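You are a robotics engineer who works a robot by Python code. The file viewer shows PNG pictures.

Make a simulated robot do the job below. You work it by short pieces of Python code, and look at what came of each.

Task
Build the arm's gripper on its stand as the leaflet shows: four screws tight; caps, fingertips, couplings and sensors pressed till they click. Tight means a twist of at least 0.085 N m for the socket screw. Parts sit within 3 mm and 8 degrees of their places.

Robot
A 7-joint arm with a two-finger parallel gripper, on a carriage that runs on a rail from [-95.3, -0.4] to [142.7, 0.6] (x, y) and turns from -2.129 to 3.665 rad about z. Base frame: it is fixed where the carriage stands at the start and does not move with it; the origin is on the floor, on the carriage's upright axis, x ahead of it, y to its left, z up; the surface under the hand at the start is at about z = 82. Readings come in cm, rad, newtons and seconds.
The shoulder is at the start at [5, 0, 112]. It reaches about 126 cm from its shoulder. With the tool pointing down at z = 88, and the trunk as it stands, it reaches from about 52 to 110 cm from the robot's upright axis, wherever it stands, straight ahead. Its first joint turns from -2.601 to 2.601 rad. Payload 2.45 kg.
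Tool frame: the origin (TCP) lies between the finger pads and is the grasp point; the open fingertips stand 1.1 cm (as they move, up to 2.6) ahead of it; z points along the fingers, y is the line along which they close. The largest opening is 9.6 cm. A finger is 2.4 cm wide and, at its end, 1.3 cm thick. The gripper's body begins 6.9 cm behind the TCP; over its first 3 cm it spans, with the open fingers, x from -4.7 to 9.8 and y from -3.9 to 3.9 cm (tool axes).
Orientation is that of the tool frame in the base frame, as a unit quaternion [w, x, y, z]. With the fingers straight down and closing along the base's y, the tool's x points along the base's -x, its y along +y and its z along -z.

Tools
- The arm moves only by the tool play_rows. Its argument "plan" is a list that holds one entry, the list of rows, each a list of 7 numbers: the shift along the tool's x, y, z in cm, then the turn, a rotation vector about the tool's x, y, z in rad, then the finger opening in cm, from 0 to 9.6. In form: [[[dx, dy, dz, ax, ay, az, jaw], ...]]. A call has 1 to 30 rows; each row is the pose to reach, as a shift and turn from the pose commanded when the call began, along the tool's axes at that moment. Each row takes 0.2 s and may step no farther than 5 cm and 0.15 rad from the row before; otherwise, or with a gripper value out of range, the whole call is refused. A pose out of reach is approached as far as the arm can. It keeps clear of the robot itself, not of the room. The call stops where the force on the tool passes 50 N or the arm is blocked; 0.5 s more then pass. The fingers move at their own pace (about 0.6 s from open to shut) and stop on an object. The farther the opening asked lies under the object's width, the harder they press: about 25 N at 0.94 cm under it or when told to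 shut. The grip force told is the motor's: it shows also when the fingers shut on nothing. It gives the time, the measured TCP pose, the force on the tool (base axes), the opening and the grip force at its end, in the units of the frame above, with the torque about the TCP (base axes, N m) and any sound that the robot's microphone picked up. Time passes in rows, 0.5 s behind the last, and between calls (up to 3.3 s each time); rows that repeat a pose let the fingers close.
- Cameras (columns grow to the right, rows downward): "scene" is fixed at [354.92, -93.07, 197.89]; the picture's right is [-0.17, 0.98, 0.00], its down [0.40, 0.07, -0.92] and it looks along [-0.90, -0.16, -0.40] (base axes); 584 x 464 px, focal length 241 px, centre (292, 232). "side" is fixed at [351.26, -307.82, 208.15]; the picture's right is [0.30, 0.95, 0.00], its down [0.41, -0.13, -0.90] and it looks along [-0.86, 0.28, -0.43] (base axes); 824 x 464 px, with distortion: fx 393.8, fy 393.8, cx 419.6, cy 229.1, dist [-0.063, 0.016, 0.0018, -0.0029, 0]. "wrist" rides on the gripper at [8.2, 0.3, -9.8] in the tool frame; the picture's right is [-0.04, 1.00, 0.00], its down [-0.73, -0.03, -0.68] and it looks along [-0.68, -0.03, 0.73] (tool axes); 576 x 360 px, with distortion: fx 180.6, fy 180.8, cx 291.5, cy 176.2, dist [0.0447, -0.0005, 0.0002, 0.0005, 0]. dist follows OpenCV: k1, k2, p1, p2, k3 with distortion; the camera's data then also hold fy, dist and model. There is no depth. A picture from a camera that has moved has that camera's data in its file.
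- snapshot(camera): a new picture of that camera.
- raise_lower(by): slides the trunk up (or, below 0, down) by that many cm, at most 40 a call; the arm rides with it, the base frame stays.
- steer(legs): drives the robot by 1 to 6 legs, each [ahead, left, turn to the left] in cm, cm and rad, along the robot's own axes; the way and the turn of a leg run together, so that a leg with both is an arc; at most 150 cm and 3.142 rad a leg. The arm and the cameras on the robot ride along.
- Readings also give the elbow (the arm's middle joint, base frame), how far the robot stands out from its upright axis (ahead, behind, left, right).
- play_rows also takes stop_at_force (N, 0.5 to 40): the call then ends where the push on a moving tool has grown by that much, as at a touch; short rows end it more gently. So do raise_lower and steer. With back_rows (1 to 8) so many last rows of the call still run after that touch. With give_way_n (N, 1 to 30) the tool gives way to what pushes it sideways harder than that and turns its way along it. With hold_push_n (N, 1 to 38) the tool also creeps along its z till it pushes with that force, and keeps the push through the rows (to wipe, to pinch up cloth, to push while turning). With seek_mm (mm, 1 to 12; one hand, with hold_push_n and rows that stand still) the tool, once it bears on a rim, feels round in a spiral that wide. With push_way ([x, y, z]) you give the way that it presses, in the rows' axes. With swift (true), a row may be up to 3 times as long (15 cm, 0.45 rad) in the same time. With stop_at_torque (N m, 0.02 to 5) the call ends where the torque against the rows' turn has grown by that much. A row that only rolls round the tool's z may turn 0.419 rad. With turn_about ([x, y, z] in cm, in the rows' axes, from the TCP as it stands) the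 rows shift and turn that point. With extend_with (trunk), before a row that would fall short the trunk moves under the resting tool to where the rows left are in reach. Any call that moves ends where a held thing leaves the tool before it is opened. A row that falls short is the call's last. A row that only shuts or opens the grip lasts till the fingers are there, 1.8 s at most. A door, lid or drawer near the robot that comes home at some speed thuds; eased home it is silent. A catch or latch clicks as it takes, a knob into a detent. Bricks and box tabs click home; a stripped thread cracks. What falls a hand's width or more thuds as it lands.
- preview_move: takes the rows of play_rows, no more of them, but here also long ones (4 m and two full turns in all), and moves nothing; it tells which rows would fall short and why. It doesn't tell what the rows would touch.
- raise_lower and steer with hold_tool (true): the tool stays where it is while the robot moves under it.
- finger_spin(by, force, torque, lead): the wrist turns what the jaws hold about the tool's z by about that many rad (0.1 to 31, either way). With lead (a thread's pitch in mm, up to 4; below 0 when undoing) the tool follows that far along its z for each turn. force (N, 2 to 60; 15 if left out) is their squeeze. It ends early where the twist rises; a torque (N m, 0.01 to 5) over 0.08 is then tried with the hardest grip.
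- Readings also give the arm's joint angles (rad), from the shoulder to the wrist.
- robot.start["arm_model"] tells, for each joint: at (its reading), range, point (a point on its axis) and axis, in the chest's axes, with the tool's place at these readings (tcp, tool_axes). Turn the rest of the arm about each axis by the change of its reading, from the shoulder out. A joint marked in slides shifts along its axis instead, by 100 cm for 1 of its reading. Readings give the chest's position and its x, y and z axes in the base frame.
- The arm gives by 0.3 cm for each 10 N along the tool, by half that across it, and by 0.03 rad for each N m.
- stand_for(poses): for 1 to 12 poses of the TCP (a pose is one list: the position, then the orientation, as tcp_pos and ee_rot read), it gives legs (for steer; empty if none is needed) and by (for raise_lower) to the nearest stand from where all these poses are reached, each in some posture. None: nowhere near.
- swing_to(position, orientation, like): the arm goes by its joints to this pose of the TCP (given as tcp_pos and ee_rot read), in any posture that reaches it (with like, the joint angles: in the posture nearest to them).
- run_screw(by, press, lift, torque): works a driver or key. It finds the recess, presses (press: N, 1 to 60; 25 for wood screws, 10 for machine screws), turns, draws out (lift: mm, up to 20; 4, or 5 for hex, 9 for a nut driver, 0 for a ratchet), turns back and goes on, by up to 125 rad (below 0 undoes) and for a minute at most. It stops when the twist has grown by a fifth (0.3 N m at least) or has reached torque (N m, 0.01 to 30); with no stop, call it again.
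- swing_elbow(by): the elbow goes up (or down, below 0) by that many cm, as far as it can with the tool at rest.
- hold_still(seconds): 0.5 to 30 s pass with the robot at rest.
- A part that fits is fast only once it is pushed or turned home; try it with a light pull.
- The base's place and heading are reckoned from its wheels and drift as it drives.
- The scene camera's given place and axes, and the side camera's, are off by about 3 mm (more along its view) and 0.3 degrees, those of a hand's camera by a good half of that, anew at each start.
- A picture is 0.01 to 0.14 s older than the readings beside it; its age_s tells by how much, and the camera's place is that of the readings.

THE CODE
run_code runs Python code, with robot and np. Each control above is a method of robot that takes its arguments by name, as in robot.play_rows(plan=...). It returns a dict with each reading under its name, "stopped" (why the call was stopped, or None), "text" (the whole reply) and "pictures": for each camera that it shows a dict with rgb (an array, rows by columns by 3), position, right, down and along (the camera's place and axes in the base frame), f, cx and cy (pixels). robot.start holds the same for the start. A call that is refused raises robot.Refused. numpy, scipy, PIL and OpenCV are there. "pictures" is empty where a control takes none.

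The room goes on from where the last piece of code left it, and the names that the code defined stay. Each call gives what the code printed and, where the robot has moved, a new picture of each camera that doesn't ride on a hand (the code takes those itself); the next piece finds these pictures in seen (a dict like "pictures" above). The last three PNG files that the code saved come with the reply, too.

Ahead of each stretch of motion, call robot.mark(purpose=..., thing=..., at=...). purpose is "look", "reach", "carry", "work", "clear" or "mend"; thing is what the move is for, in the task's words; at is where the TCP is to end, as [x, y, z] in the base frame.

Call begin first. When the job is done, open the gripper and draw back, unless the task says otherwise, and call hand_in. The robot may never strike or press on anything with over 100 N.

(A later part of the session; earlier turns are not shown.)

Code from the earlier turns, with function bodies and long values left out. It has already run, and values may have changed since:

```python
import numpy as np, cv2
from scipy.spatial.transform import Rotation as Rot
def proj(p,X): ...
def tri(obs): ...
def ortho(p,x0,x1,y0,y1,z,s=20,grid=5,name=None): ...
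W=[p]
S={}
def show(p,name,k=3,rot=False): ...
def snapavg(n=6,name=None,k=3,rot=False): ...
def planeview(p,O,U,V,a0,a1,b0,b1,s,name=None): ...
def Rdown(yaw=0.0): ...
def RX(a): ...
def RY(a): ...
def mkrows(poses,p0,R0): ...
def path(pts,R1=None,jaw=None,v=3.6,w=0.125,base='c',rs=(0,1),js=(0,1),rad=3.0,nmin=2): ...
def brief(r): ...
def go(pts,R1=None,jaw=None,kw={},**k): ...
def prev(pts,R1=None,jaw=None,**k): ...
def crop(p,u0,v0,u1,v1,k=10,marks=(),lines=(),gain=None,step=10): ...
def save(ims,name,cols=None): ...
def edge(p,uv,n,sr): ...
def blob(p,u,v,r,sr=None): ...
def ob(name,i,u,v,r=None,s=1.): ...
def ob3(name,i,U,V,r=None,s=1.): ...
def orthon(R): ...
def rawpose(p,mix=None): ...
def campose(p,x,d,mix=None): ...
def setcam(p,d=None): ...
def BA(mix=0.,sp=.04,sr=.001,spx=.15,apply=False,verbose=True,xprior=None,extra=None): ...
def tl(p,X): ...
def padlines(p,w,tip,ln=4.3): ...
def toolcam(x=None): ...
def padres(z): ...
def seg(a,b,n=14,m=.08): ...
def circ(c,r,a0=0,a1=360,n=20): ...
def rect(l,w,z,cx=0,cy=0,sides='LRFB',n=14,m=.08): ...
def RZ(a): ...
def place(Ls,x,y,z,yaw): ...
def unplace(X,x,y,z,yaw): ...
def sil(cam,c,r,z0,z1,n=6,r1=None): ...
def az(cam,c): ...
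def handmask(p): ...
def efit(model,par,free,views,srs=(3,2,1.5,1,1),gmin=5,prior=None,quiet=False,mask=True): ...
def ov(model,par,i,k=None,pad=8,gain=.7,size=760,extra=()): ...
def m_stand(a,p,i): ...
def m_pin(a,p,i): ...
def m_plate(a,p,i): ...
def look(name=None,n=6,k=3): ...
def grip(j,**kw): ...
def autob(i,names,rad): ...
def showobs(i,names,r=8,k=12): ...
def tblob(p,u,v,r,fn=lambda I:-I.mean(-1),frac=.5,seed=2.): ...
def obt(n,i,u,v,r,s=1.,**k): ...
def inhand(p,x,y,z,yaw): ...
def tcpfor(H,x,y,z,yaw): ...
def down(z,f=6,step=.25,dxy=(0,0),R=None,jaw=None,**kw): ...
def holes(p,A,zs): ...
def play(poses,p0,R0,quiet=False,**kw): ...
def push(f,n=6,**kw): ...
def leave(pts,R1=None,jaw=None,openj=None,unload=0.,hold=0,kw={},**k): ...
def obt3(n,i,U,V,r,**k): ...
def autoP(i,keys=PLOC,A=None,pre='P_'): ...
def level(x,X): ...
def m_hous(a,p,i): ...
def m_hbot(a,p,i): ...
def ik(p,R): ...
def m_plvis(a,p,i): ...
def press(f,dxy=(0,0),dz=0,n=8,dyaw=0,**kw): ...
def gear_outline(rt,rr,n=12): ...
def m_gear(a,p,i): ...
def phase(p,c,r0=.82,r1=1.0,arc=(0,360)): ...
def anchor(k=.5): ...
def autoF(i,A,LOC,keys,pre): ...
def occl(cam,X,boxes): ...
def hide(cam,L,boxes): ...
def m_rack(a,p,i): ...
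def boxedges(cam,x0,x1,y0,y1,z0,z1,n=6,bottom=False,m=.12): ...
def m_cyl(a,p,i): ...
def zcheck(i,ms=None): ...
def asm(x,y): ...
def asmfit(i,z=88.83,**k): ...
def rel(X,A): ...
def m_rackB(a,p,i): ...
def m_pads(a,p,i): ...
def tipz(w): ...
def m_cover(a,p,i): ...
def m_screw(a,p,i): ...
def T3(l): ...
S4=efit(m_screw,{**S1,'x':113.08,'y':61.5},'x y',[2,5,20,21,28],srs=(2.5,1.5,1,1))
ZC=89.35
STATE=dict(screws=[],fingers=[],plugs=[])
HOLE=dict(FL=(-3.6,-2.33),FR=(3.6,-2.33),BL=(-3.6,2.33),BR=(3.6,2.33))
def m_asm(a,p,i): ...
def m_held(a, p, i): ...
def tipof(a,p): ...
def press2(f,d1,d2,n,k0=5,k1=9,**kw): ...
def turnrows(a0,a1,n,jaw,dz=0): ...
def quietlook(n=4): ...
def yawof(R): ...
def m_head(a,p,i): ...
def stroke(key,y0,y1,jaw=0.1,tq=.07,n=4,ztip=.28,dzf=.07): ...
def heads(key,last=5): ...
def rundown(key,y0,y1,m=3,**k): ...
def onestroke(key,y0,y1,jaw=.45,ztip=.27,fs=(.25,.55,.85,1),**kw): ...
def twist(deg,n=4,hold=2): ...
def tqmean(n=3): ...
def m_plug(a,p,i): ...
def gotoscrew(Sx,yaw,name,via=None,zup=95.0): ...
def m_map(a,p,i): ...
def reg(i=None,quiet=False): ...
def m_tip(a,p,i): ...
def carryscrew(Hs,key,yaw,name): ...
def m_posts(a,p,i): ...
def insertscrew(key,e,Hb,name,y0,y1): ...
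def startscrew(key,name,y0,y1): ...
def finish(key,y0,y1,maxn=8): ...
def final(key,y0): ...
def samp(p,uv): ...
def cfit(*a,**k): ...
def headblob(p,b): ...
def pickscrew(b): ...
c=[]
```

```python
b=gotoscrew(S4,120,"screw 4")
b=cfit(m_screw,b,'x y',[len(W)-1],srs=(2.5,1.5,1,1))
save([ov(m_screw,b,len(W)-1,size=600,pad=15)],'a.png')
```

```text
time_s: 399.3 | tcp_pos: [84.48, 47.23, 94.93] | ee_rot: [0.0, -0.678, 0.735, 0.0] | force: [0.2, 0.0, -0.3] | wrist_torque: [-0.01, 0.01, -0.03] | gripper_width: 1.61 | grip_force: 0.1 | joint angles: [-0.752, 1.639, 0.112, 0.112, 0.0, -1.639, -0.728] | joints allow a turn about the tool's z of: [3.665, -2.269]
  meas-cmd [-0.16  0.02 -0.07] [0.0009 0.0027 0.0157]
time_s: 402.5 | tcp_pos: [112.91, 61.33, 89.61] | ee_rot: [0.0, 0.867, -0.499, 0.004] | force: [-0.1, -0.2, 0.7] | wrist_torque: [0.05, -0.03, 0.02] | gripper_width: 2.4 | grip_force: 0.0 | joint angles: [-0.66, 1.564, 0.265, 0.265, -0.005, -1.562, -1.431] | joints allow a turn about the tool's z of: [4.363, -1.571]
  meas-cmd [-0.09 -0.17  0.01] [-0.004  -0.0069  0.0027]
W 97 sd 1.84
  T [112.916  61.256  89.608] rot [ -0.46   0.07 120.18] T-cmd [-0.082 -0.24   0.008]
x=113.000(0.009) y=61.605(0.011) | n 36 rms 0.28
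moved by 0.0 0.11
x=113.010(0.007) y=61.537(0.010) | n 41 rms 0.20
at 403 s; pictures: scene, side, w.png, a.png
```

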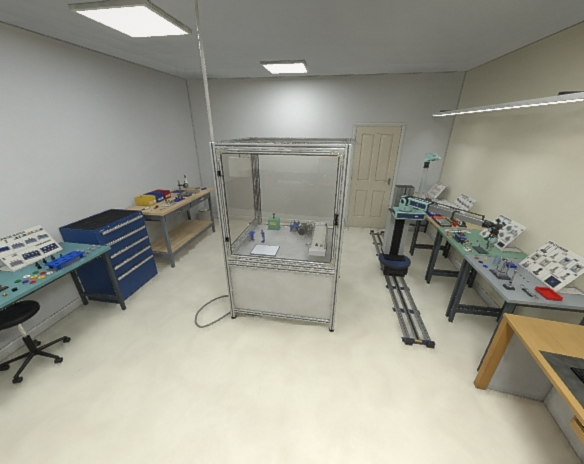

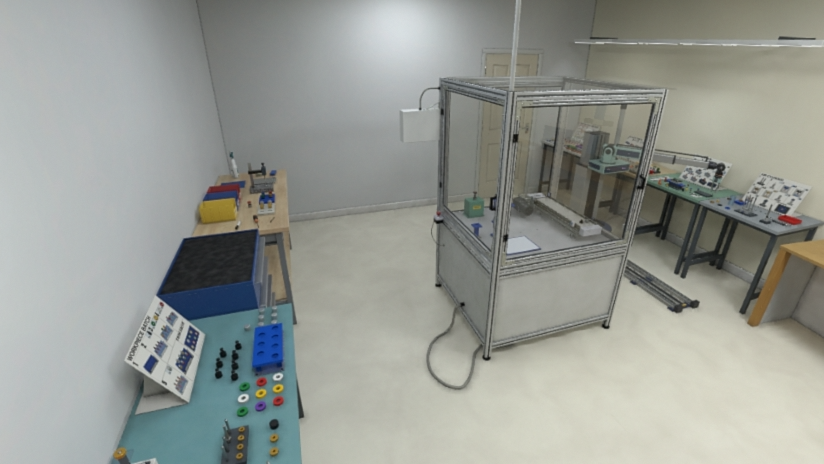

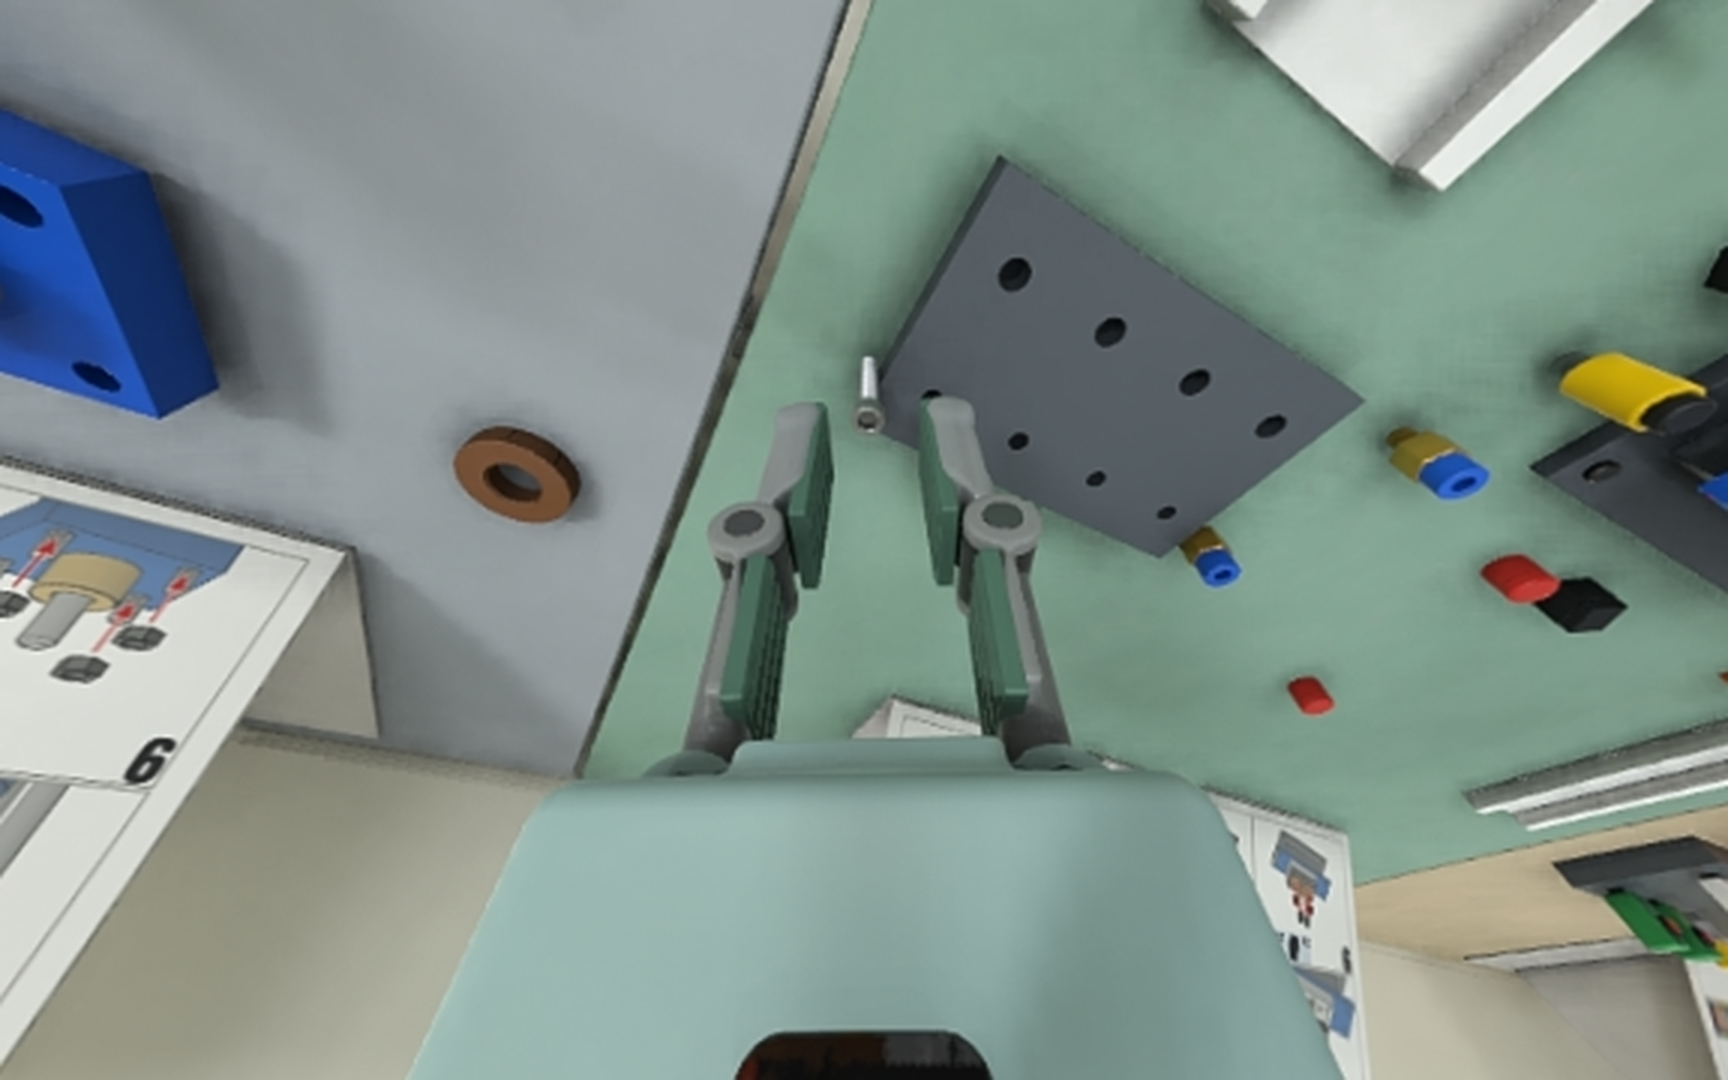

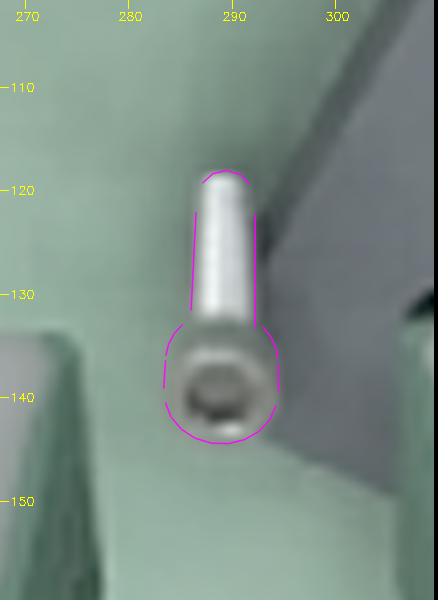

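```python
Hs=pickscrew(b);print(Hs)
```

```text
time_s: 403.6 | tcp_pos: [112.99, 61.76, 87.57] | ee_rot: [-0.001, 0.867, -0.498, -0.003] | force: [0.4, 0.1, 0.4] | wrist_torque: [0.01, 0.01, 0.02] | gripper_width: 1.91 | grip_force: 0.1 | joint angles: [-0.66, 1.543, 0.267, 0.267, 0.007, -1.543, -1.431] | joints allow a turn about the tool's z of: [4.363, -1.571]
  meas-cmd [-0.06  0.1  -0.01] [0.0027 0.0016 0.0029]
W 98 sd 1.8
  T [113.041  61.685  87.548] rot [  0.38  -0.09 120.26] T-cmd [-0.005  0.024 -0.028]
x=113.061(0.007) y=61.446(0.011) | n 42 rms 0.29
head in tool [0.226 0.1   1.917] [0.19425687 0.03637029 1.997383  ]
time_s: 404.4 | tcp_pos: [112.98, 61.76, 87.57] | ee_rot: [-0.001, 0.867, -0.498, -0.003] | force: [-0.3, -0.3, 0.6] | mean force: [-0.16, 0.33, 0.12] | wrist_torque: [0.02, -0.01, -0.01] | gripper_width: 0.97 | grip_force: 24.9 | joint angles: [-0.66, 1.543, 0.267, 0.267, 0.007, -1.543, -1.431] | joints allow a turn about the tool's z of: [4.363, -1.571]
  meas-cmd [-0.07  0.1  -0.01] [0.0027 0.0016 0.0029]
W 99 sd 3.72
  T [113.032  61.691  87.549] rot [  0.38  -0.1  120.26] T-cmd [-0.014  0.03  -0.028]
ex=-0.029(0.015) ey=0.040(0.012) | n 12 rms 0.18
{'x': np.float64(0.22630802699967073), 'y': 0, 'zt': np.float64(1.9179521725474238), 'ex': np.float64(-0.02862445202315214), 'ey': np.float64(0.040472029957814806), 'shank': 1}
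at 404 s; pictures: scene, side, a.png
```

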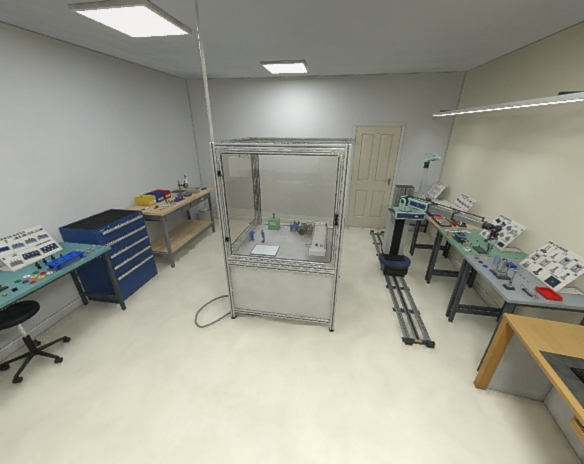

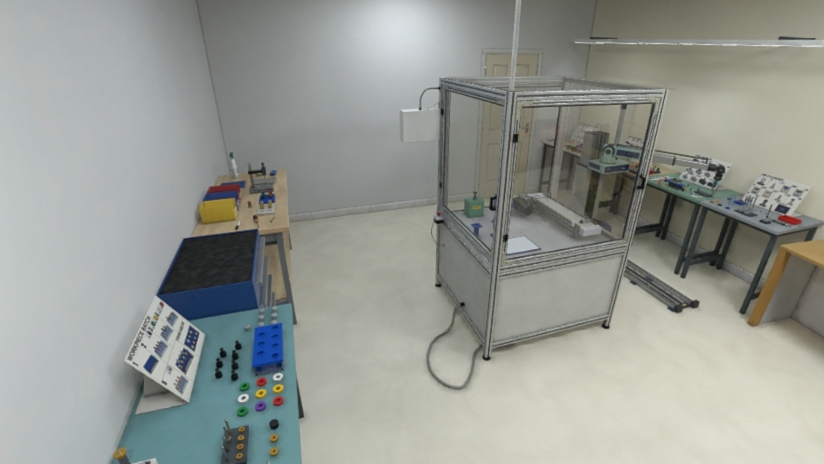

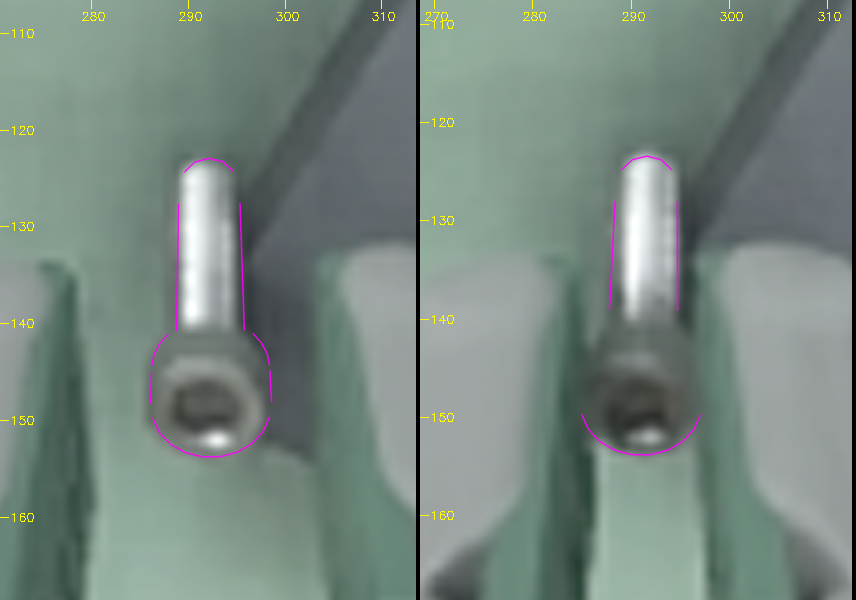

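```python
e,Hb=carryscrew(Hs,'BL',153,"screw 4");print(e,Hb)
```

```text
time_s: 408.4 | tcp_pos: [77.2, 51.79, 95.42] | ee_rot: [-0.002, 0.972, -0.236, -0.002] | force: [0.7, 0.5, -0.6] | wrist_torque: [0.0, -0.01, 0.01] | gripper_width: 0.97 | grip_force: 24.8 | joint angles: [-0.876, 1.648, 0.105, 0.105, 0.003, -1.646, -1.782] | joints allow a turn about the tool's z of: [4.712, -1.222]
  meas-cmd [ 0.01  0.07 -0.03] [ 0.0048  0.003  -0.0051]
W 100 sd 1.15
  T [77.242 51.679 95.419] rot [  0.23  -0.21 152.76] T-cmd [ 0.048 -0.037 -0.029]
x=81.019(0.006) y=49.315(0.006) z=89.344(0.013) yaw=0.027(0.045) | n 67 rms 0.25
ex=-0.031(0.013) ey=0.041(0.011) | n 14 rms 0.17
tip - hole [-0.03140307 -0.06713251  0.37667894] [-0.02885376 -0.06834539  0.37666914]
[-0.03012842 -0.06773895  0.37667404] {'x': np.float64(0.22630802699967073), 'y': 0, 'zt': np.float64(1.9179521725474238), 'ex': np.float64(-0.03144621690245995), 'ey': np.float64(0.04056038225223416), 'shank': 1}
at 408 s; pictures: scene, side, w.png, a.png
```

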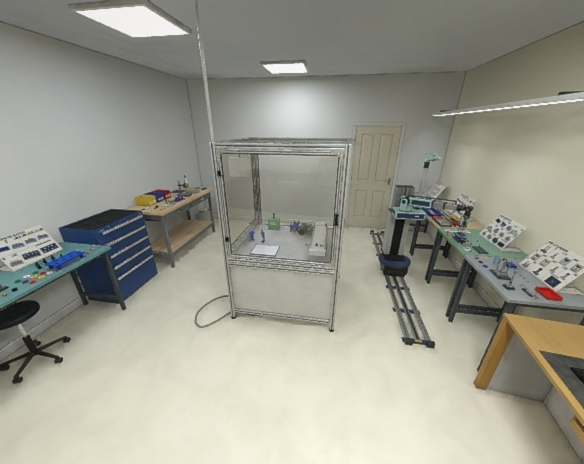

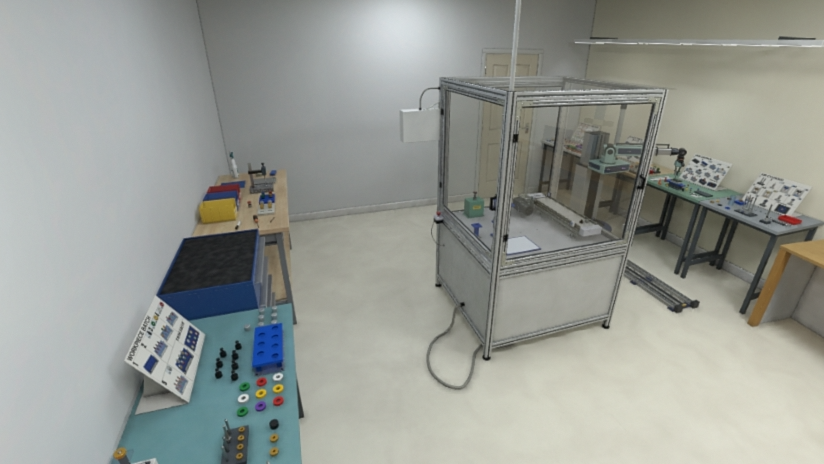

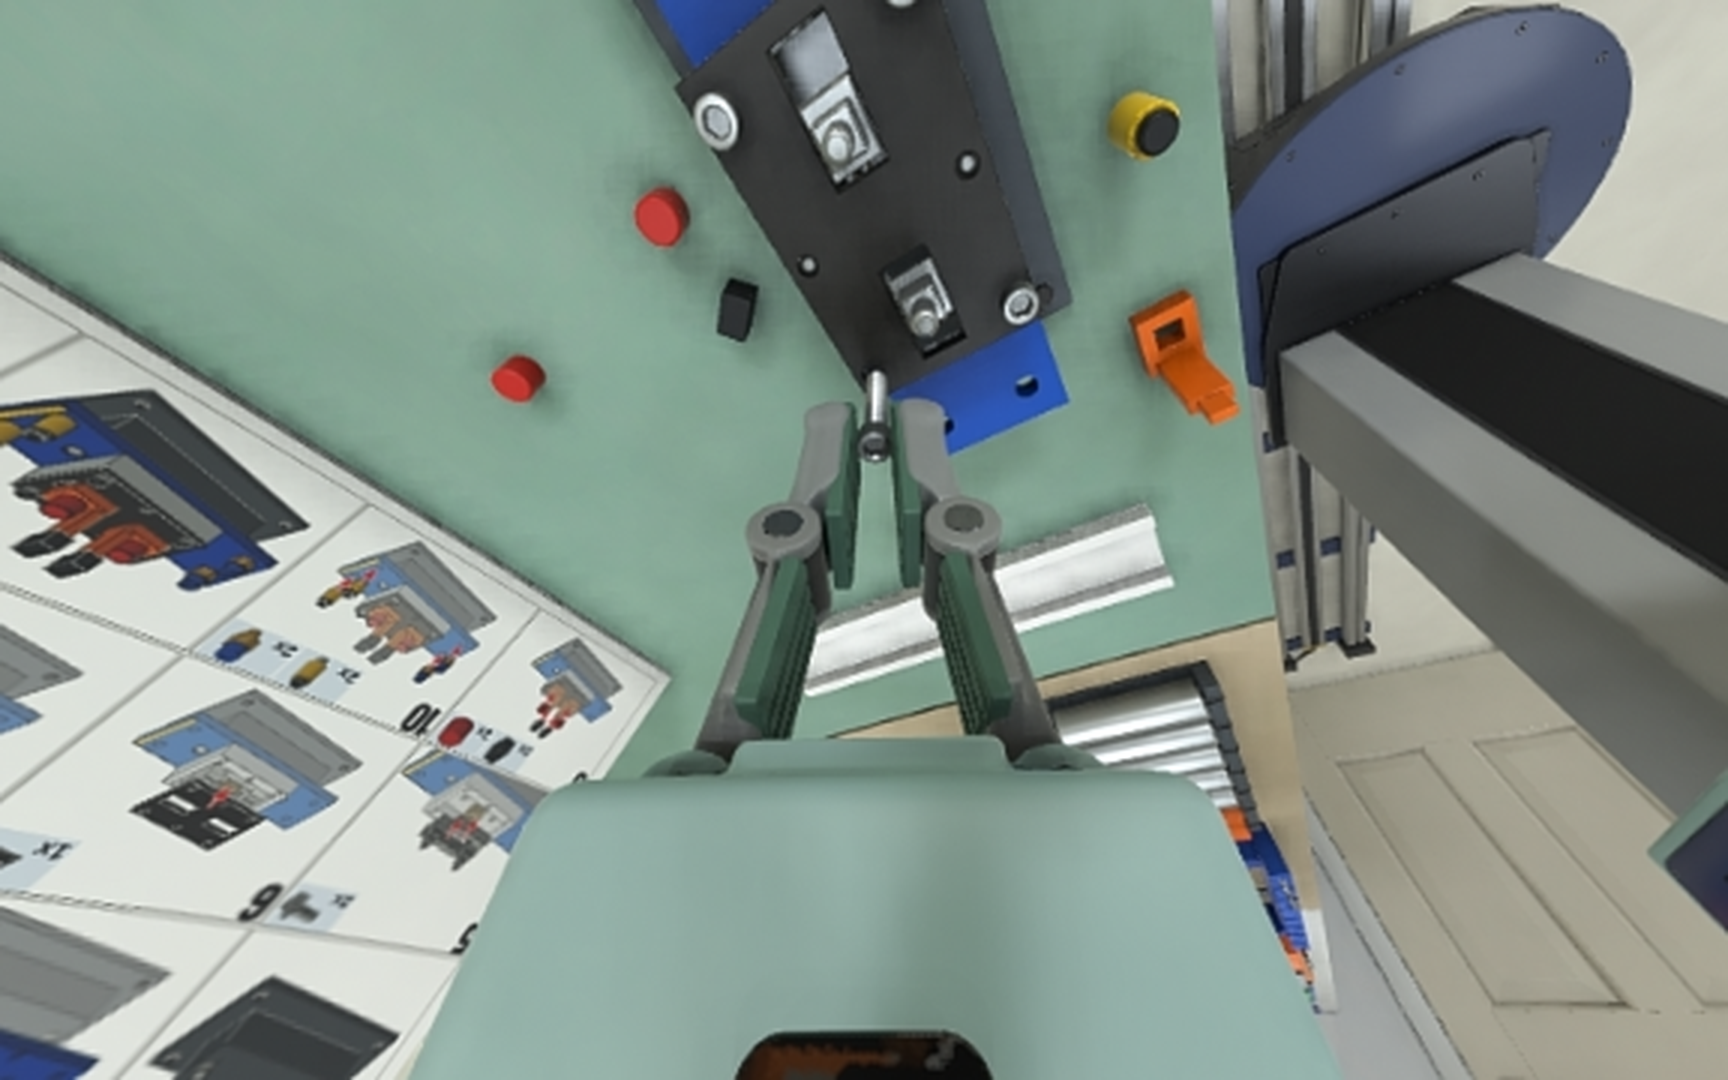

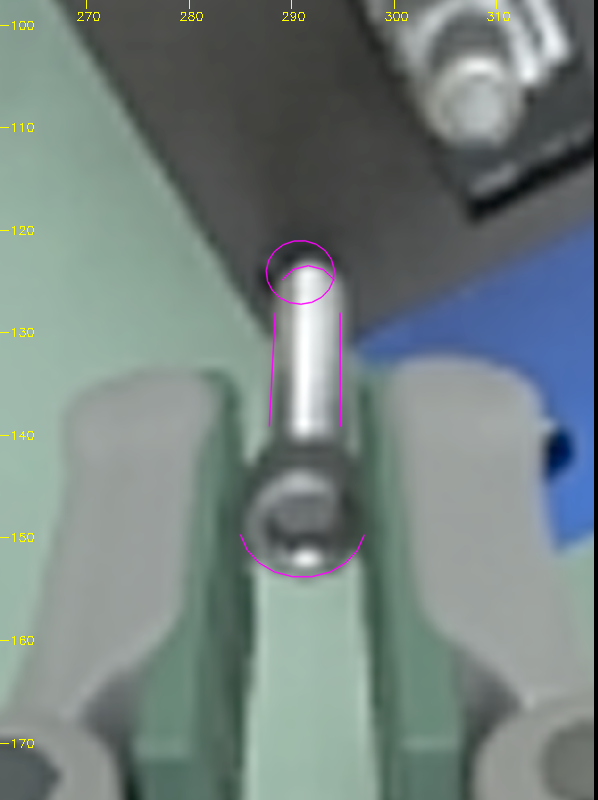

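```python
dep,r=insertscrew('BL',e,Hb,'screw 4',153,77)
```

```text
time_s: 412.7 | tcp_pos: [77.24, 51.78, 92.58] | ee_rot: [-0.002, 0.972, -0.236, -0.001] | force: [0.1, -1.4, 6.0] | mean force: [0.13, -0.54, 0.29] | wrist_torque: [-0.04, -0.04, -0.01] | gripper_width: 0.97 | grip_force: 24.5 | joint angles: [-0.878, 1.602, 0.103, 0.103, 0.002, -1.602, -1.782] | joints allow a turn about the tool's z of: [4.712, -1.222]
  meas-cmd [0.05 0.01 0.15] [ 0.0044  0.001  -0.0051]
tip - hole [-0.17  0.07 -2.55]
at 413 s; pictures: scene, side
```

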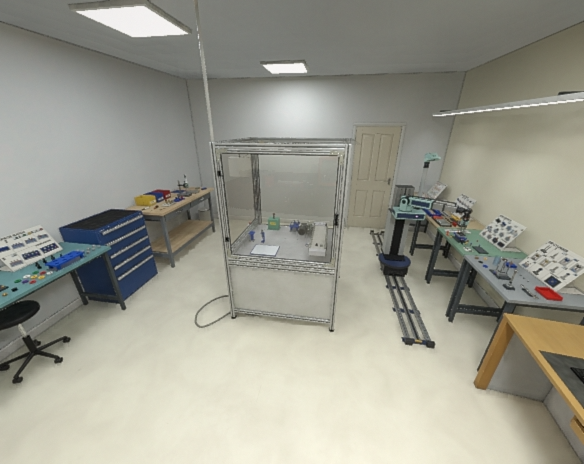

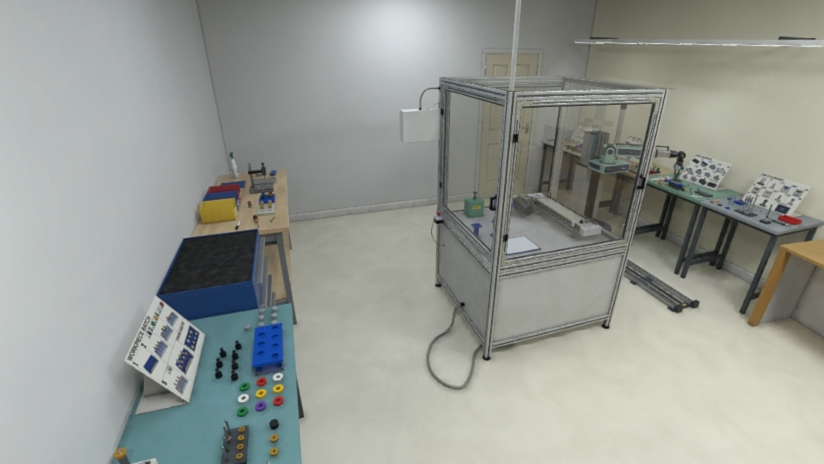

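```python
def startscrew2(key,name,y0,y1,xoff):
    h=asm(*HOLE[key]);robot.mark(purpose="work",thing=name,at=[h[0],h[1],92.2])
    S['cp'][2]=S['p'][2]-.1
    p0,R0=S['cp'].copy(),S['cR'].copy();piv=p0+R0@[xoff,0,0]
    rows=[]
    for f in np.arange(1,6)/5:
        R=RZ((y1-y0)*f)@R0;rows.append((piv-R@[xoff,0,0],R,0.))
    r=play(rows,p0,R0,hold_push_n=4,quiet=True);print(r['force'],r['wrist_torque'],r['stopped'])
    STATE['screws'].append(key);p=quietlook();S['cp']=S['p']-[0,0,.12];S['cR']=Rot.from_rotvec(.6*Rot.from_matrix(S['R']@S['cR'].T).as_rotvec()).as_matrix()@S['cR']
    print('off',(p['T']-[*h,ZC+2.56]).round(2),'yaw',round(yawof(S['R']),1))
    rundown(key,y0,y1,2)
    for k in range(2): rundown(key,y0,y1,3)
    heads(key)
startscrew2('BL','screw 4',153,77,.2)
```

```text
[1.3, 0.0, 5.0] [-0.07, 0.02, -0.01] None
off [0.05 0.18 0.57] yaw 77.2
2 W 103 gap 0.29 off [-0.01  0.06  0.25] yaw 153 t 422.2 []
5 W 104 gap 0.27 off [ 0.06 -0.01  0.25] yaw 153 t 431.4 []
8 W 105 gap 0.26 off [0.04 0.02 0.28] yaw 153 t 440.7 []
at 441 s; pictures: scene, side, a.png
```

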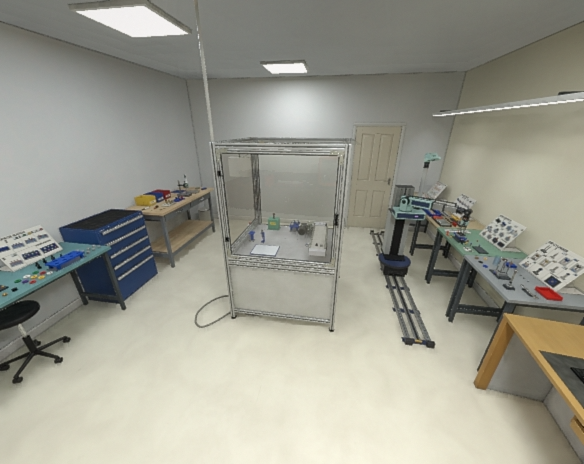

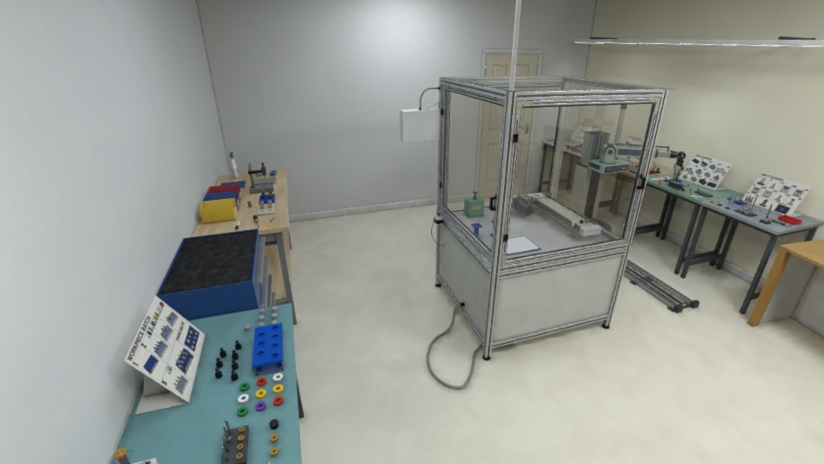

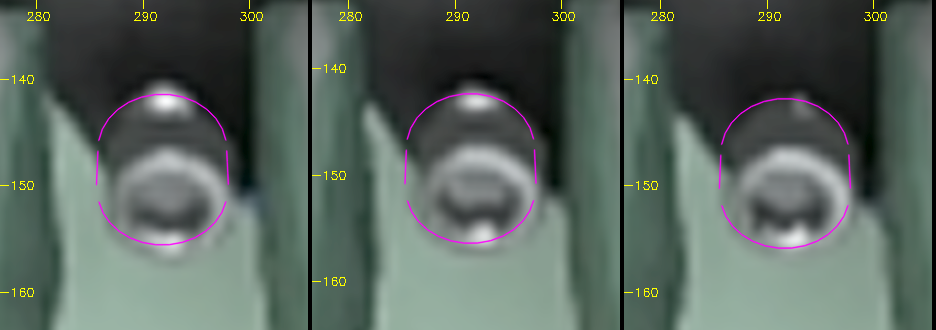

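```python
for k in range(5):
    rundown('BL',153,77,3)
heads('BL')
```

```text
11 W 106 gap 0.24 off [-0.13  0.11  0.25] yaw 153 t 449.3 []
14 W 107 gap 0.19 off [ 0.02 -0.01  0.35] yaw 153 t 458.2 []
17 W 108 gap 0.19 off [ 0.02 -0.07  0.34] yaw 153 t 467.0 []
20 W 109 gap 0.09 off [ 0.04 -0.03  0.36] yaw 153 t 476.1 []
23 W 110 gap 0.08 off [-0.18 -0.    0.27] yaw 153 t 484.7 []
at 485 s; pictures: scene, side, a.png
```

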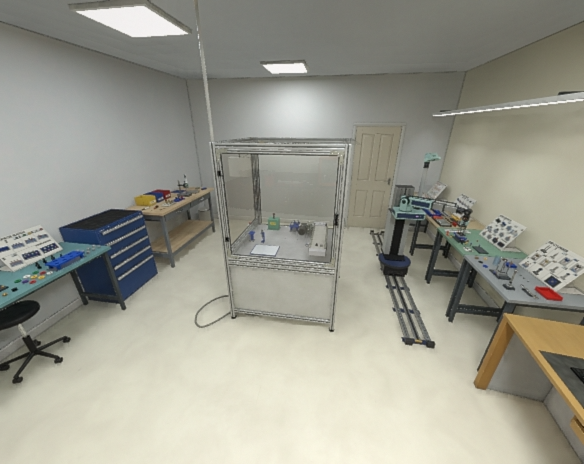

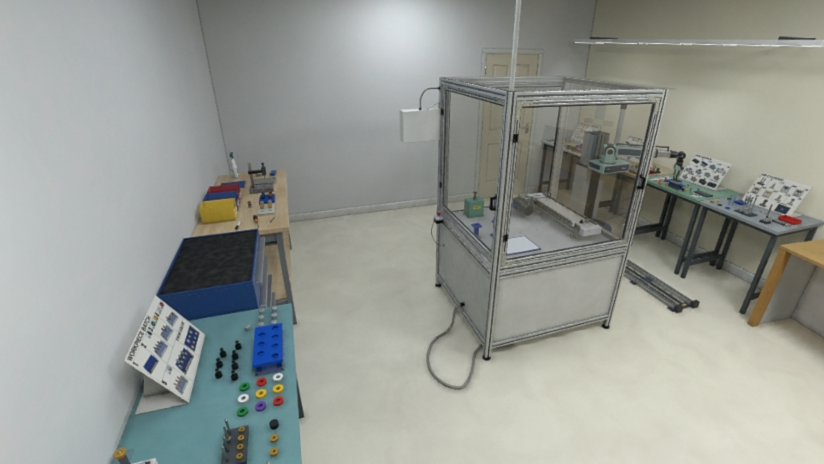

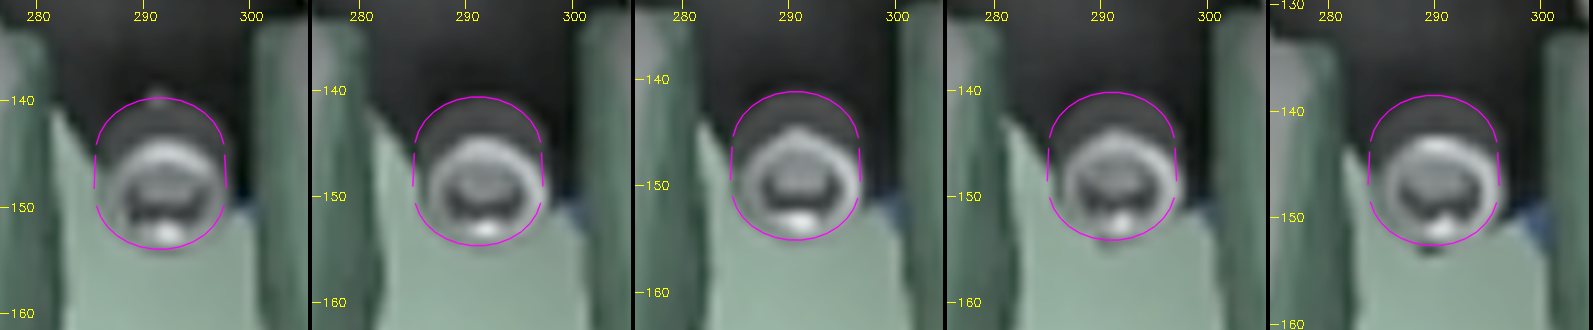

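```python
ok=finish('BL',153,77);print(ok)
```

```text
24 yaw 76.9 F [3.1, 3.1, 2.5] Tq [0.11, -0.02, 0.02] w 0.97 25.3 t 487.5  []
   gap 0.03 off [0.15 0.05 0.25]
25 yaw 77.1 F [-0.5, -0.4, 2.8] Tq [0.02, 0.0, 0.03] w 0.94 25.3 t 492.4  []
   gap 0.03 off [-0.02 -0.    0.25]
26 yaw 111.6 F [-0.4, 1.3, 2.1] Tq [-0.01, -0.01, -0.14] w 0.86 25.1 t 496.7 stopped in row 8: the torque grew by the amount asked; the commanded pose is now the measured one []
True
at 497 s; pictures: scene, side
```

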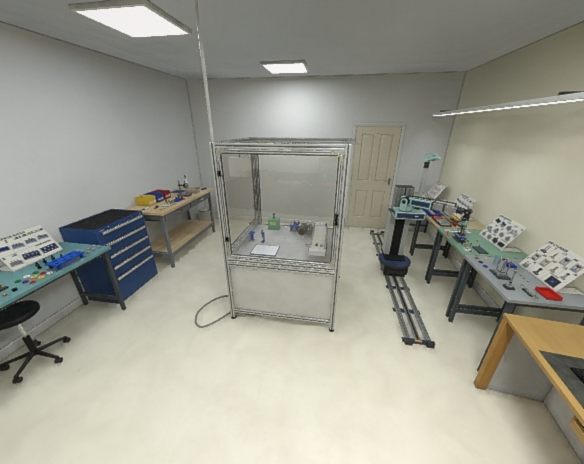

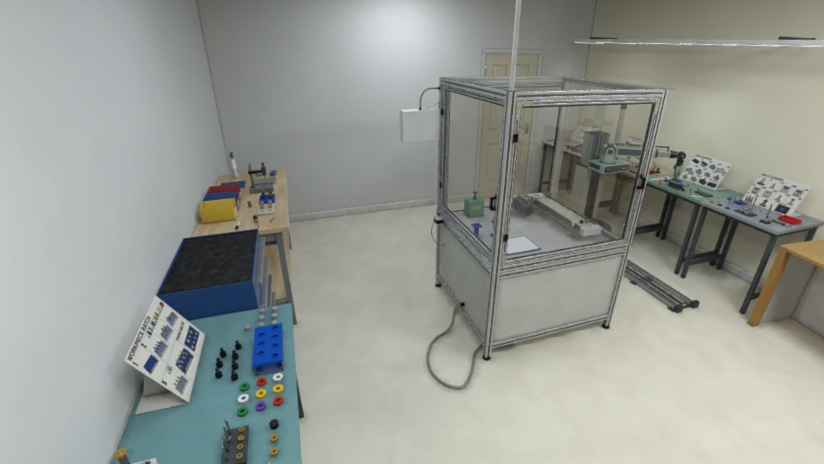

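```python
v=[]
for k in range(3):
    v.append(twist(10,2,0)['wrist_torque'][2])
    if v[-1]>=.13 and k>=1: break
print(v)
```

```text
yaw 103.2 F [0.2, -0.2, 2.7] Tq [-0.02, -0.02, 0.15] w 0.93 25.1  []
yaw 93.1 F [0.1, 0.1, 2.0] Tq [-0.01, 0.01, 0.16] w 0.95 24.9  []
[0.15, 0.16]
at 499 s; pictures: scene, side
```

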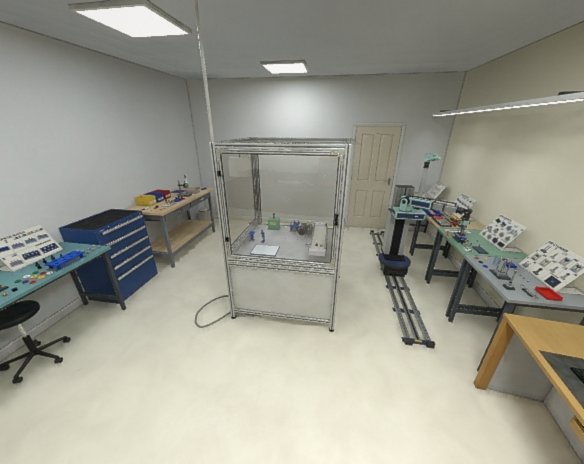

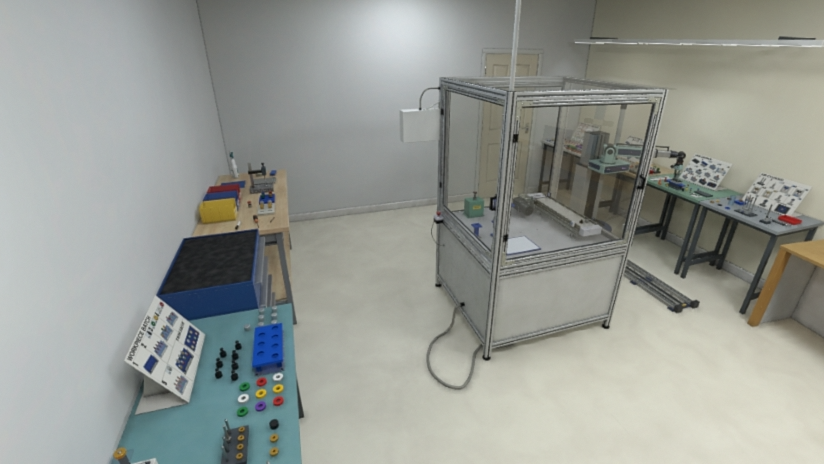

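```python
def views(X,n=8,mind=25,lo=0):
    X=np.array(X,float);c=[]
    for i,p in enumerate(W):
        if i<lo: continue
        uv=proj(p,X[None])[0]
        if np.isfinite(uv).all() and 15<uv[0]<561 and 12<uv[1]<345 and not handmask(p)[int(uv[1]),int(uv[0])]:
            d=p['position']-X;c.append((np.linalg.norm(d),i,d/np.linalg.norm(d)))
    c.sort(key=lambda t:t[0]);out=[]
    for d,i,u in c:
        if all(np.degrees(np.arccos(np.clip(u@w,-1,1)))>mind for _,_,w in out): out.append((d,i,u))
    return [(i,round(d,1),round(np.degrees(np.arctan2(u[1],u[0]))),round(np.degrees(np.arcsin(u[2])))) for d,i,u in out[:n]]
def around(i,X,r,size=560,**k):
    p=W[i];X=np.array(X,float);pts=X+r*np.array([[a,b,c] for a in(-1,1) for b in(-1,1) for c in(-1,1)])*.62
    uv=proj(p,pts);c=proj(p,X[None])[0];h=np.nanmax(np.abs(uv-c))
    im=crop(p,int(c[0]-h),int(c[1]-h),int(c[0]+h)+1,int(c[1]+h)+1,size/(2*h+1),**k);cv2.putText(im,'W%d'%i,(5,size-10),0,.7,(255,255,255),2);return im
v1=views([69.5,42,84],mind=12);v2=views([64.5,55,84],mind=12);print(v1);print(v2)
save([around(t[0],[69.5,42,84],4,size=460) for t in v1],'a.png',4)
save([around(t[0],[64.5,55,84],4,size=460) for t in v2],'b.png',4)
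```

```text
[(40, np.float64(14.0), -154, 75), (58, np.float64(19.0), -30, 73), (54, np.float64(20.5), -19, 61), (110, np.float64(24.0), 20, 49), (6, np.float64(27.3), 166, 38), (87, np.float64(28.5), 2, 39), (13, np.float64(34.3), 100, 28), (29, np.float64(37.0), 70, 19)]
[(14, np.float64(19.7), 92, 33), (61, np.float64(23.0), -65, 52), (21, np.float64(27.1), -41, 38), (2, np.float64(32.0), 114, 79), (86, np.float64(34.8), -24, 31), (0, np.float64(45.0), 170, 44)]
at 499 s; pictures: a.png, b.png
```

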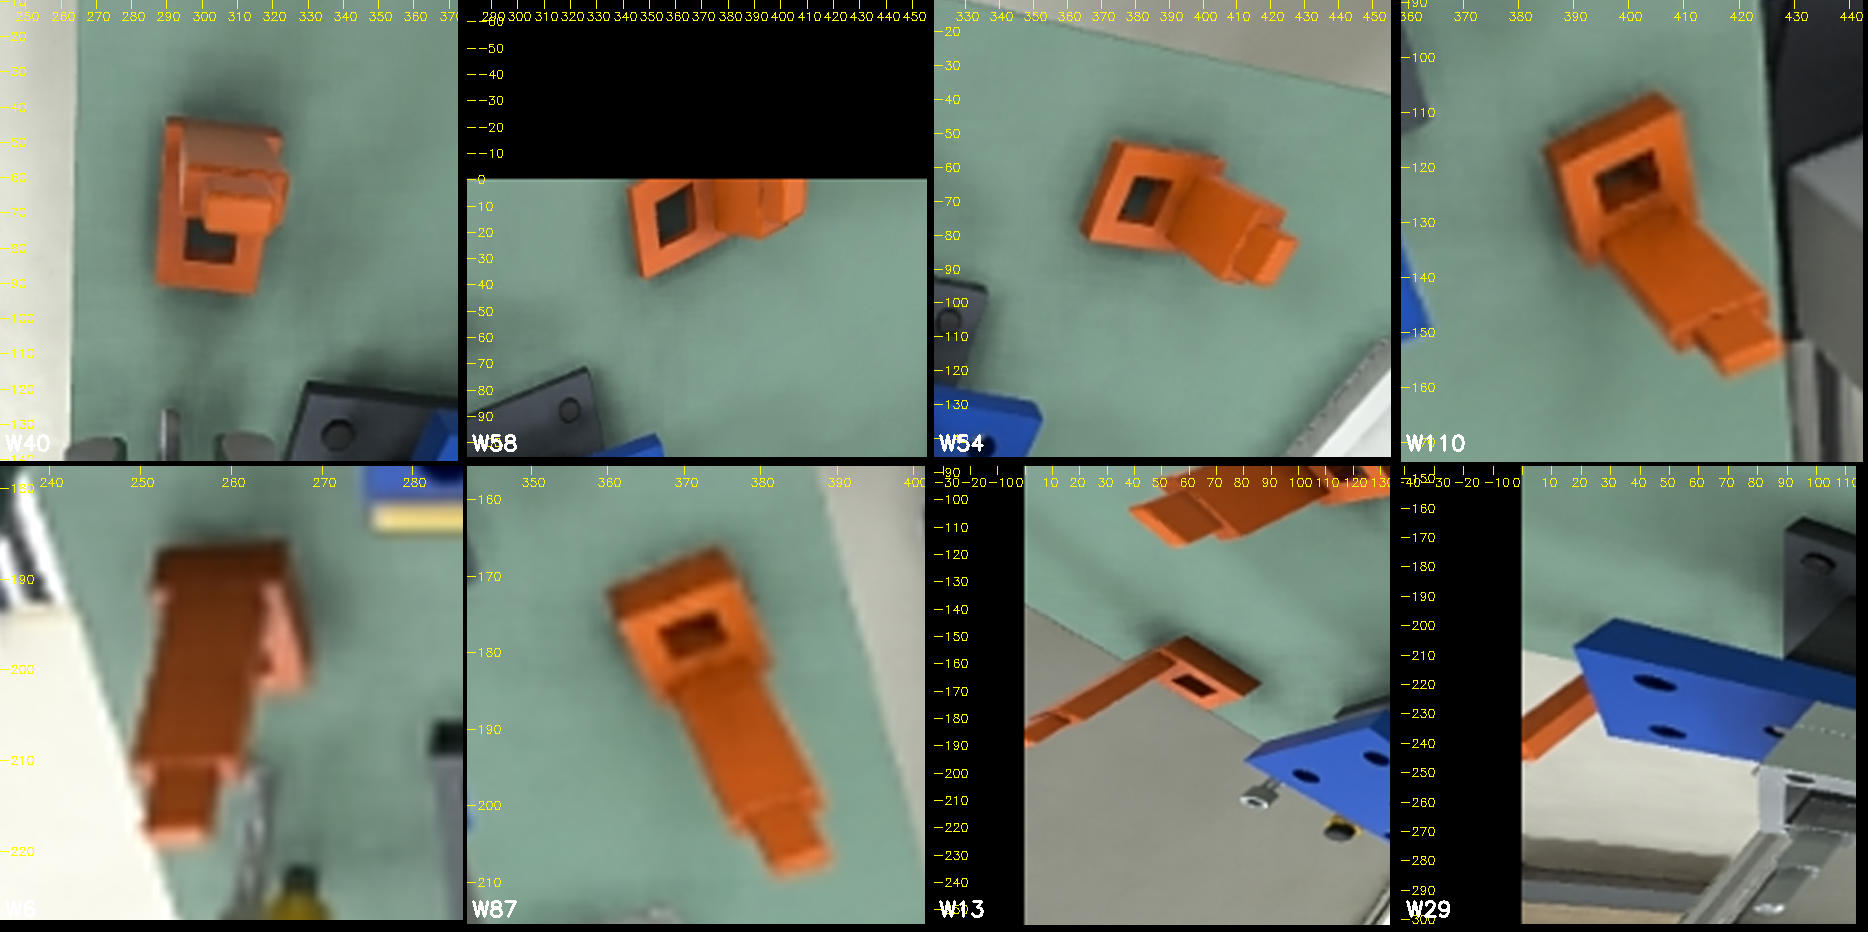

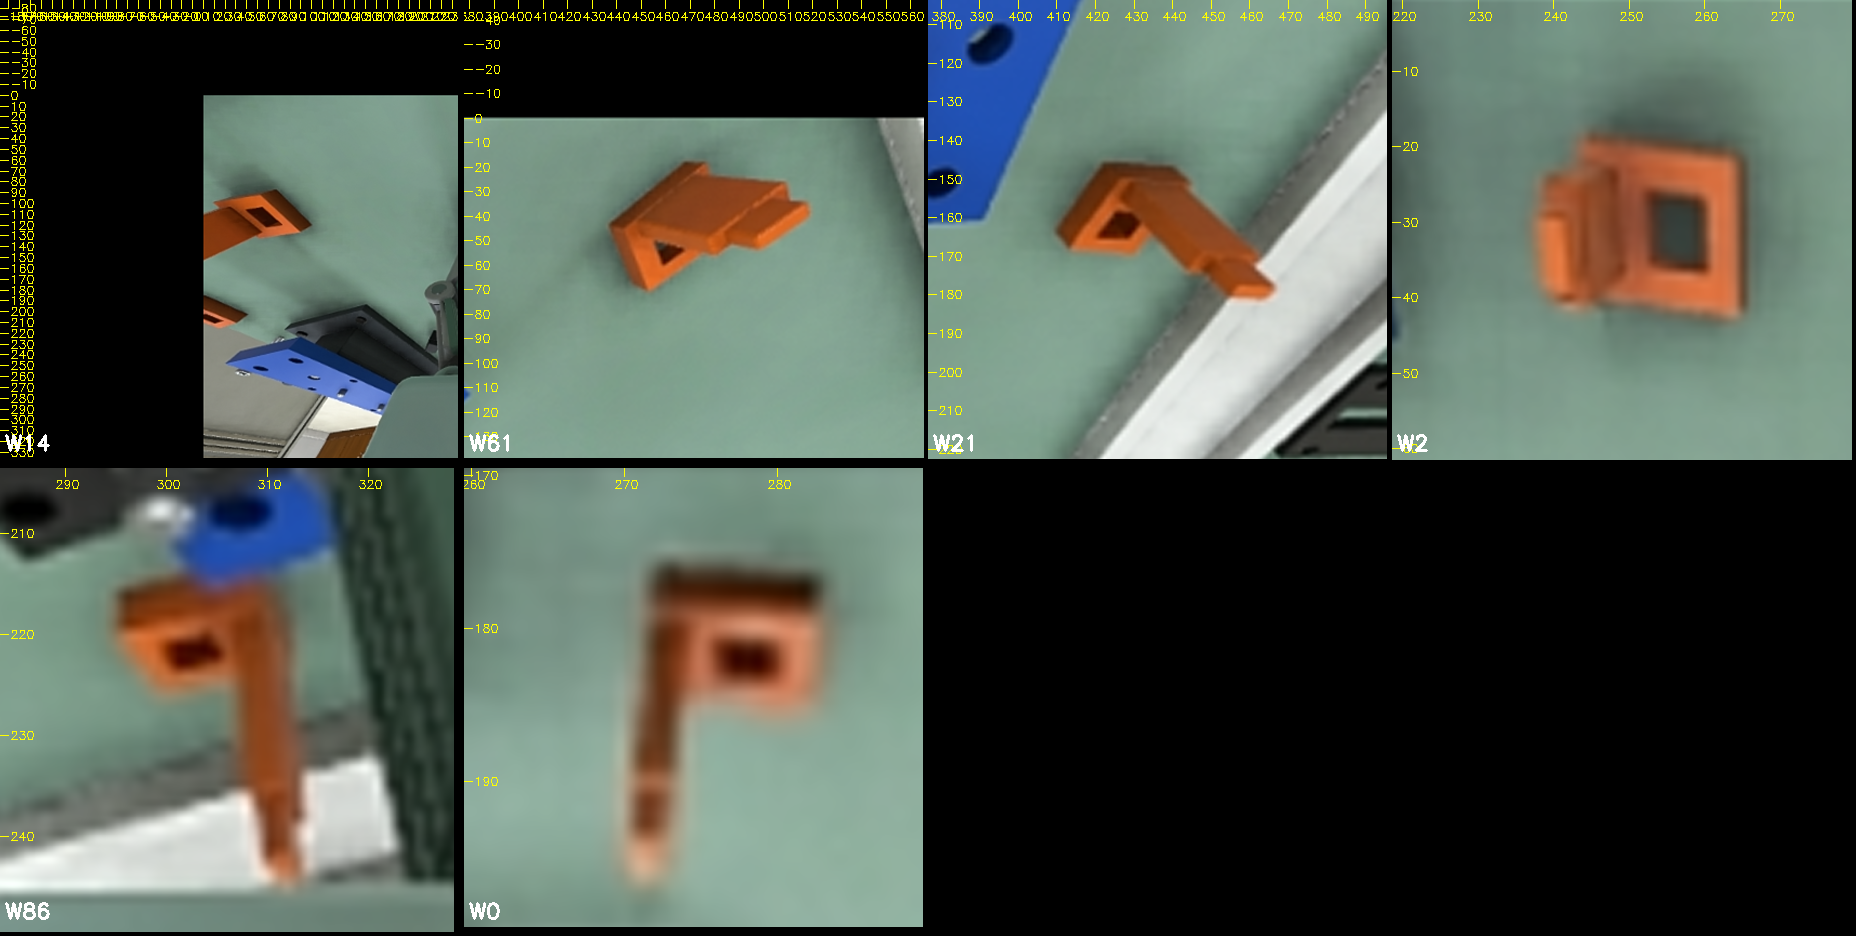

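```python
def of_local(a,cam):
    B=[(a['xi'],a['xo'],-a['wb'],a['wb'],0,a['hb']),(a['xl0'],a['xl1'],-a['wl'],a['wl'],a['hb'],a['hl']),(a['xt0'],a['xt1'],-a['wt'],a['wt'],a['hl'],a['ht'])]
    L=boxedges(cam,*B[0],n=8,bottom=True)+boxedges(cam,*B[1],n=8)+boxedges(cam,*B[2],n=6)+rect(2*a['hs'],2*a['hs'],a['hb'],n=6,m=.15)
    e=.02;return hide(cam,L,[(b[0]+e,b[1]-e,b[2]+e,b[3]-e,b[4]+e,b[5]-e) for b in B])
def m_of(a,p,i):
    P=(a['x'],a['y'],a['z'],a['yaw']);return place(of_local(a,unplace(p['position'],*P)),*P)
# initial
for n,obs in dict(hole=[(40,301.5,77),(110,399.5,122.5),(54,383,70.5),(87,371,177.5)],top=[(40,310,68),(110,421.5,154),(54,422.5,87),(87,385,206.5),(6,254,218)]).items(): print(n,tri([(W[i],u,v) for i,u,v in obs]))
for n,obs in dict(hole=[(2,256.3,31),(21,426,162),(86,302.5,221.5)],top=[(2,240,34.5),(21,460.5,179),(61,506,44)]).items(): print(n,tri([(W[i],u,v) for i,u,v in obs]))
```

```text
hole (array([69.88382836, 41.67474503, 82.82761822]), [[0.04, -0.67], [-0.16, 0.4], [-1.33, -0.46], [0.3, 0.38]])
top (array([68.4683538 , 41.61394939, 87.18069159]), [[-1.29, 1.27], [-0.13, 0.54], [-2.23, 0.79], [0.24, 0.7], [-0.51, -0.69]])
hole (array([64.58788716, 55.77829866, 82.70765524]), [[0.11, 0.25], [0.51, -0.45], [-0.25, 0.09]])
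top (array([64.43453379, 54.4113498 , 87.21320296]), [[-0.26, -0.42], [-0.07, -0.09], [-0.52, 0.9]])
at 499 s; pictures: none, as the robot has not moved
```

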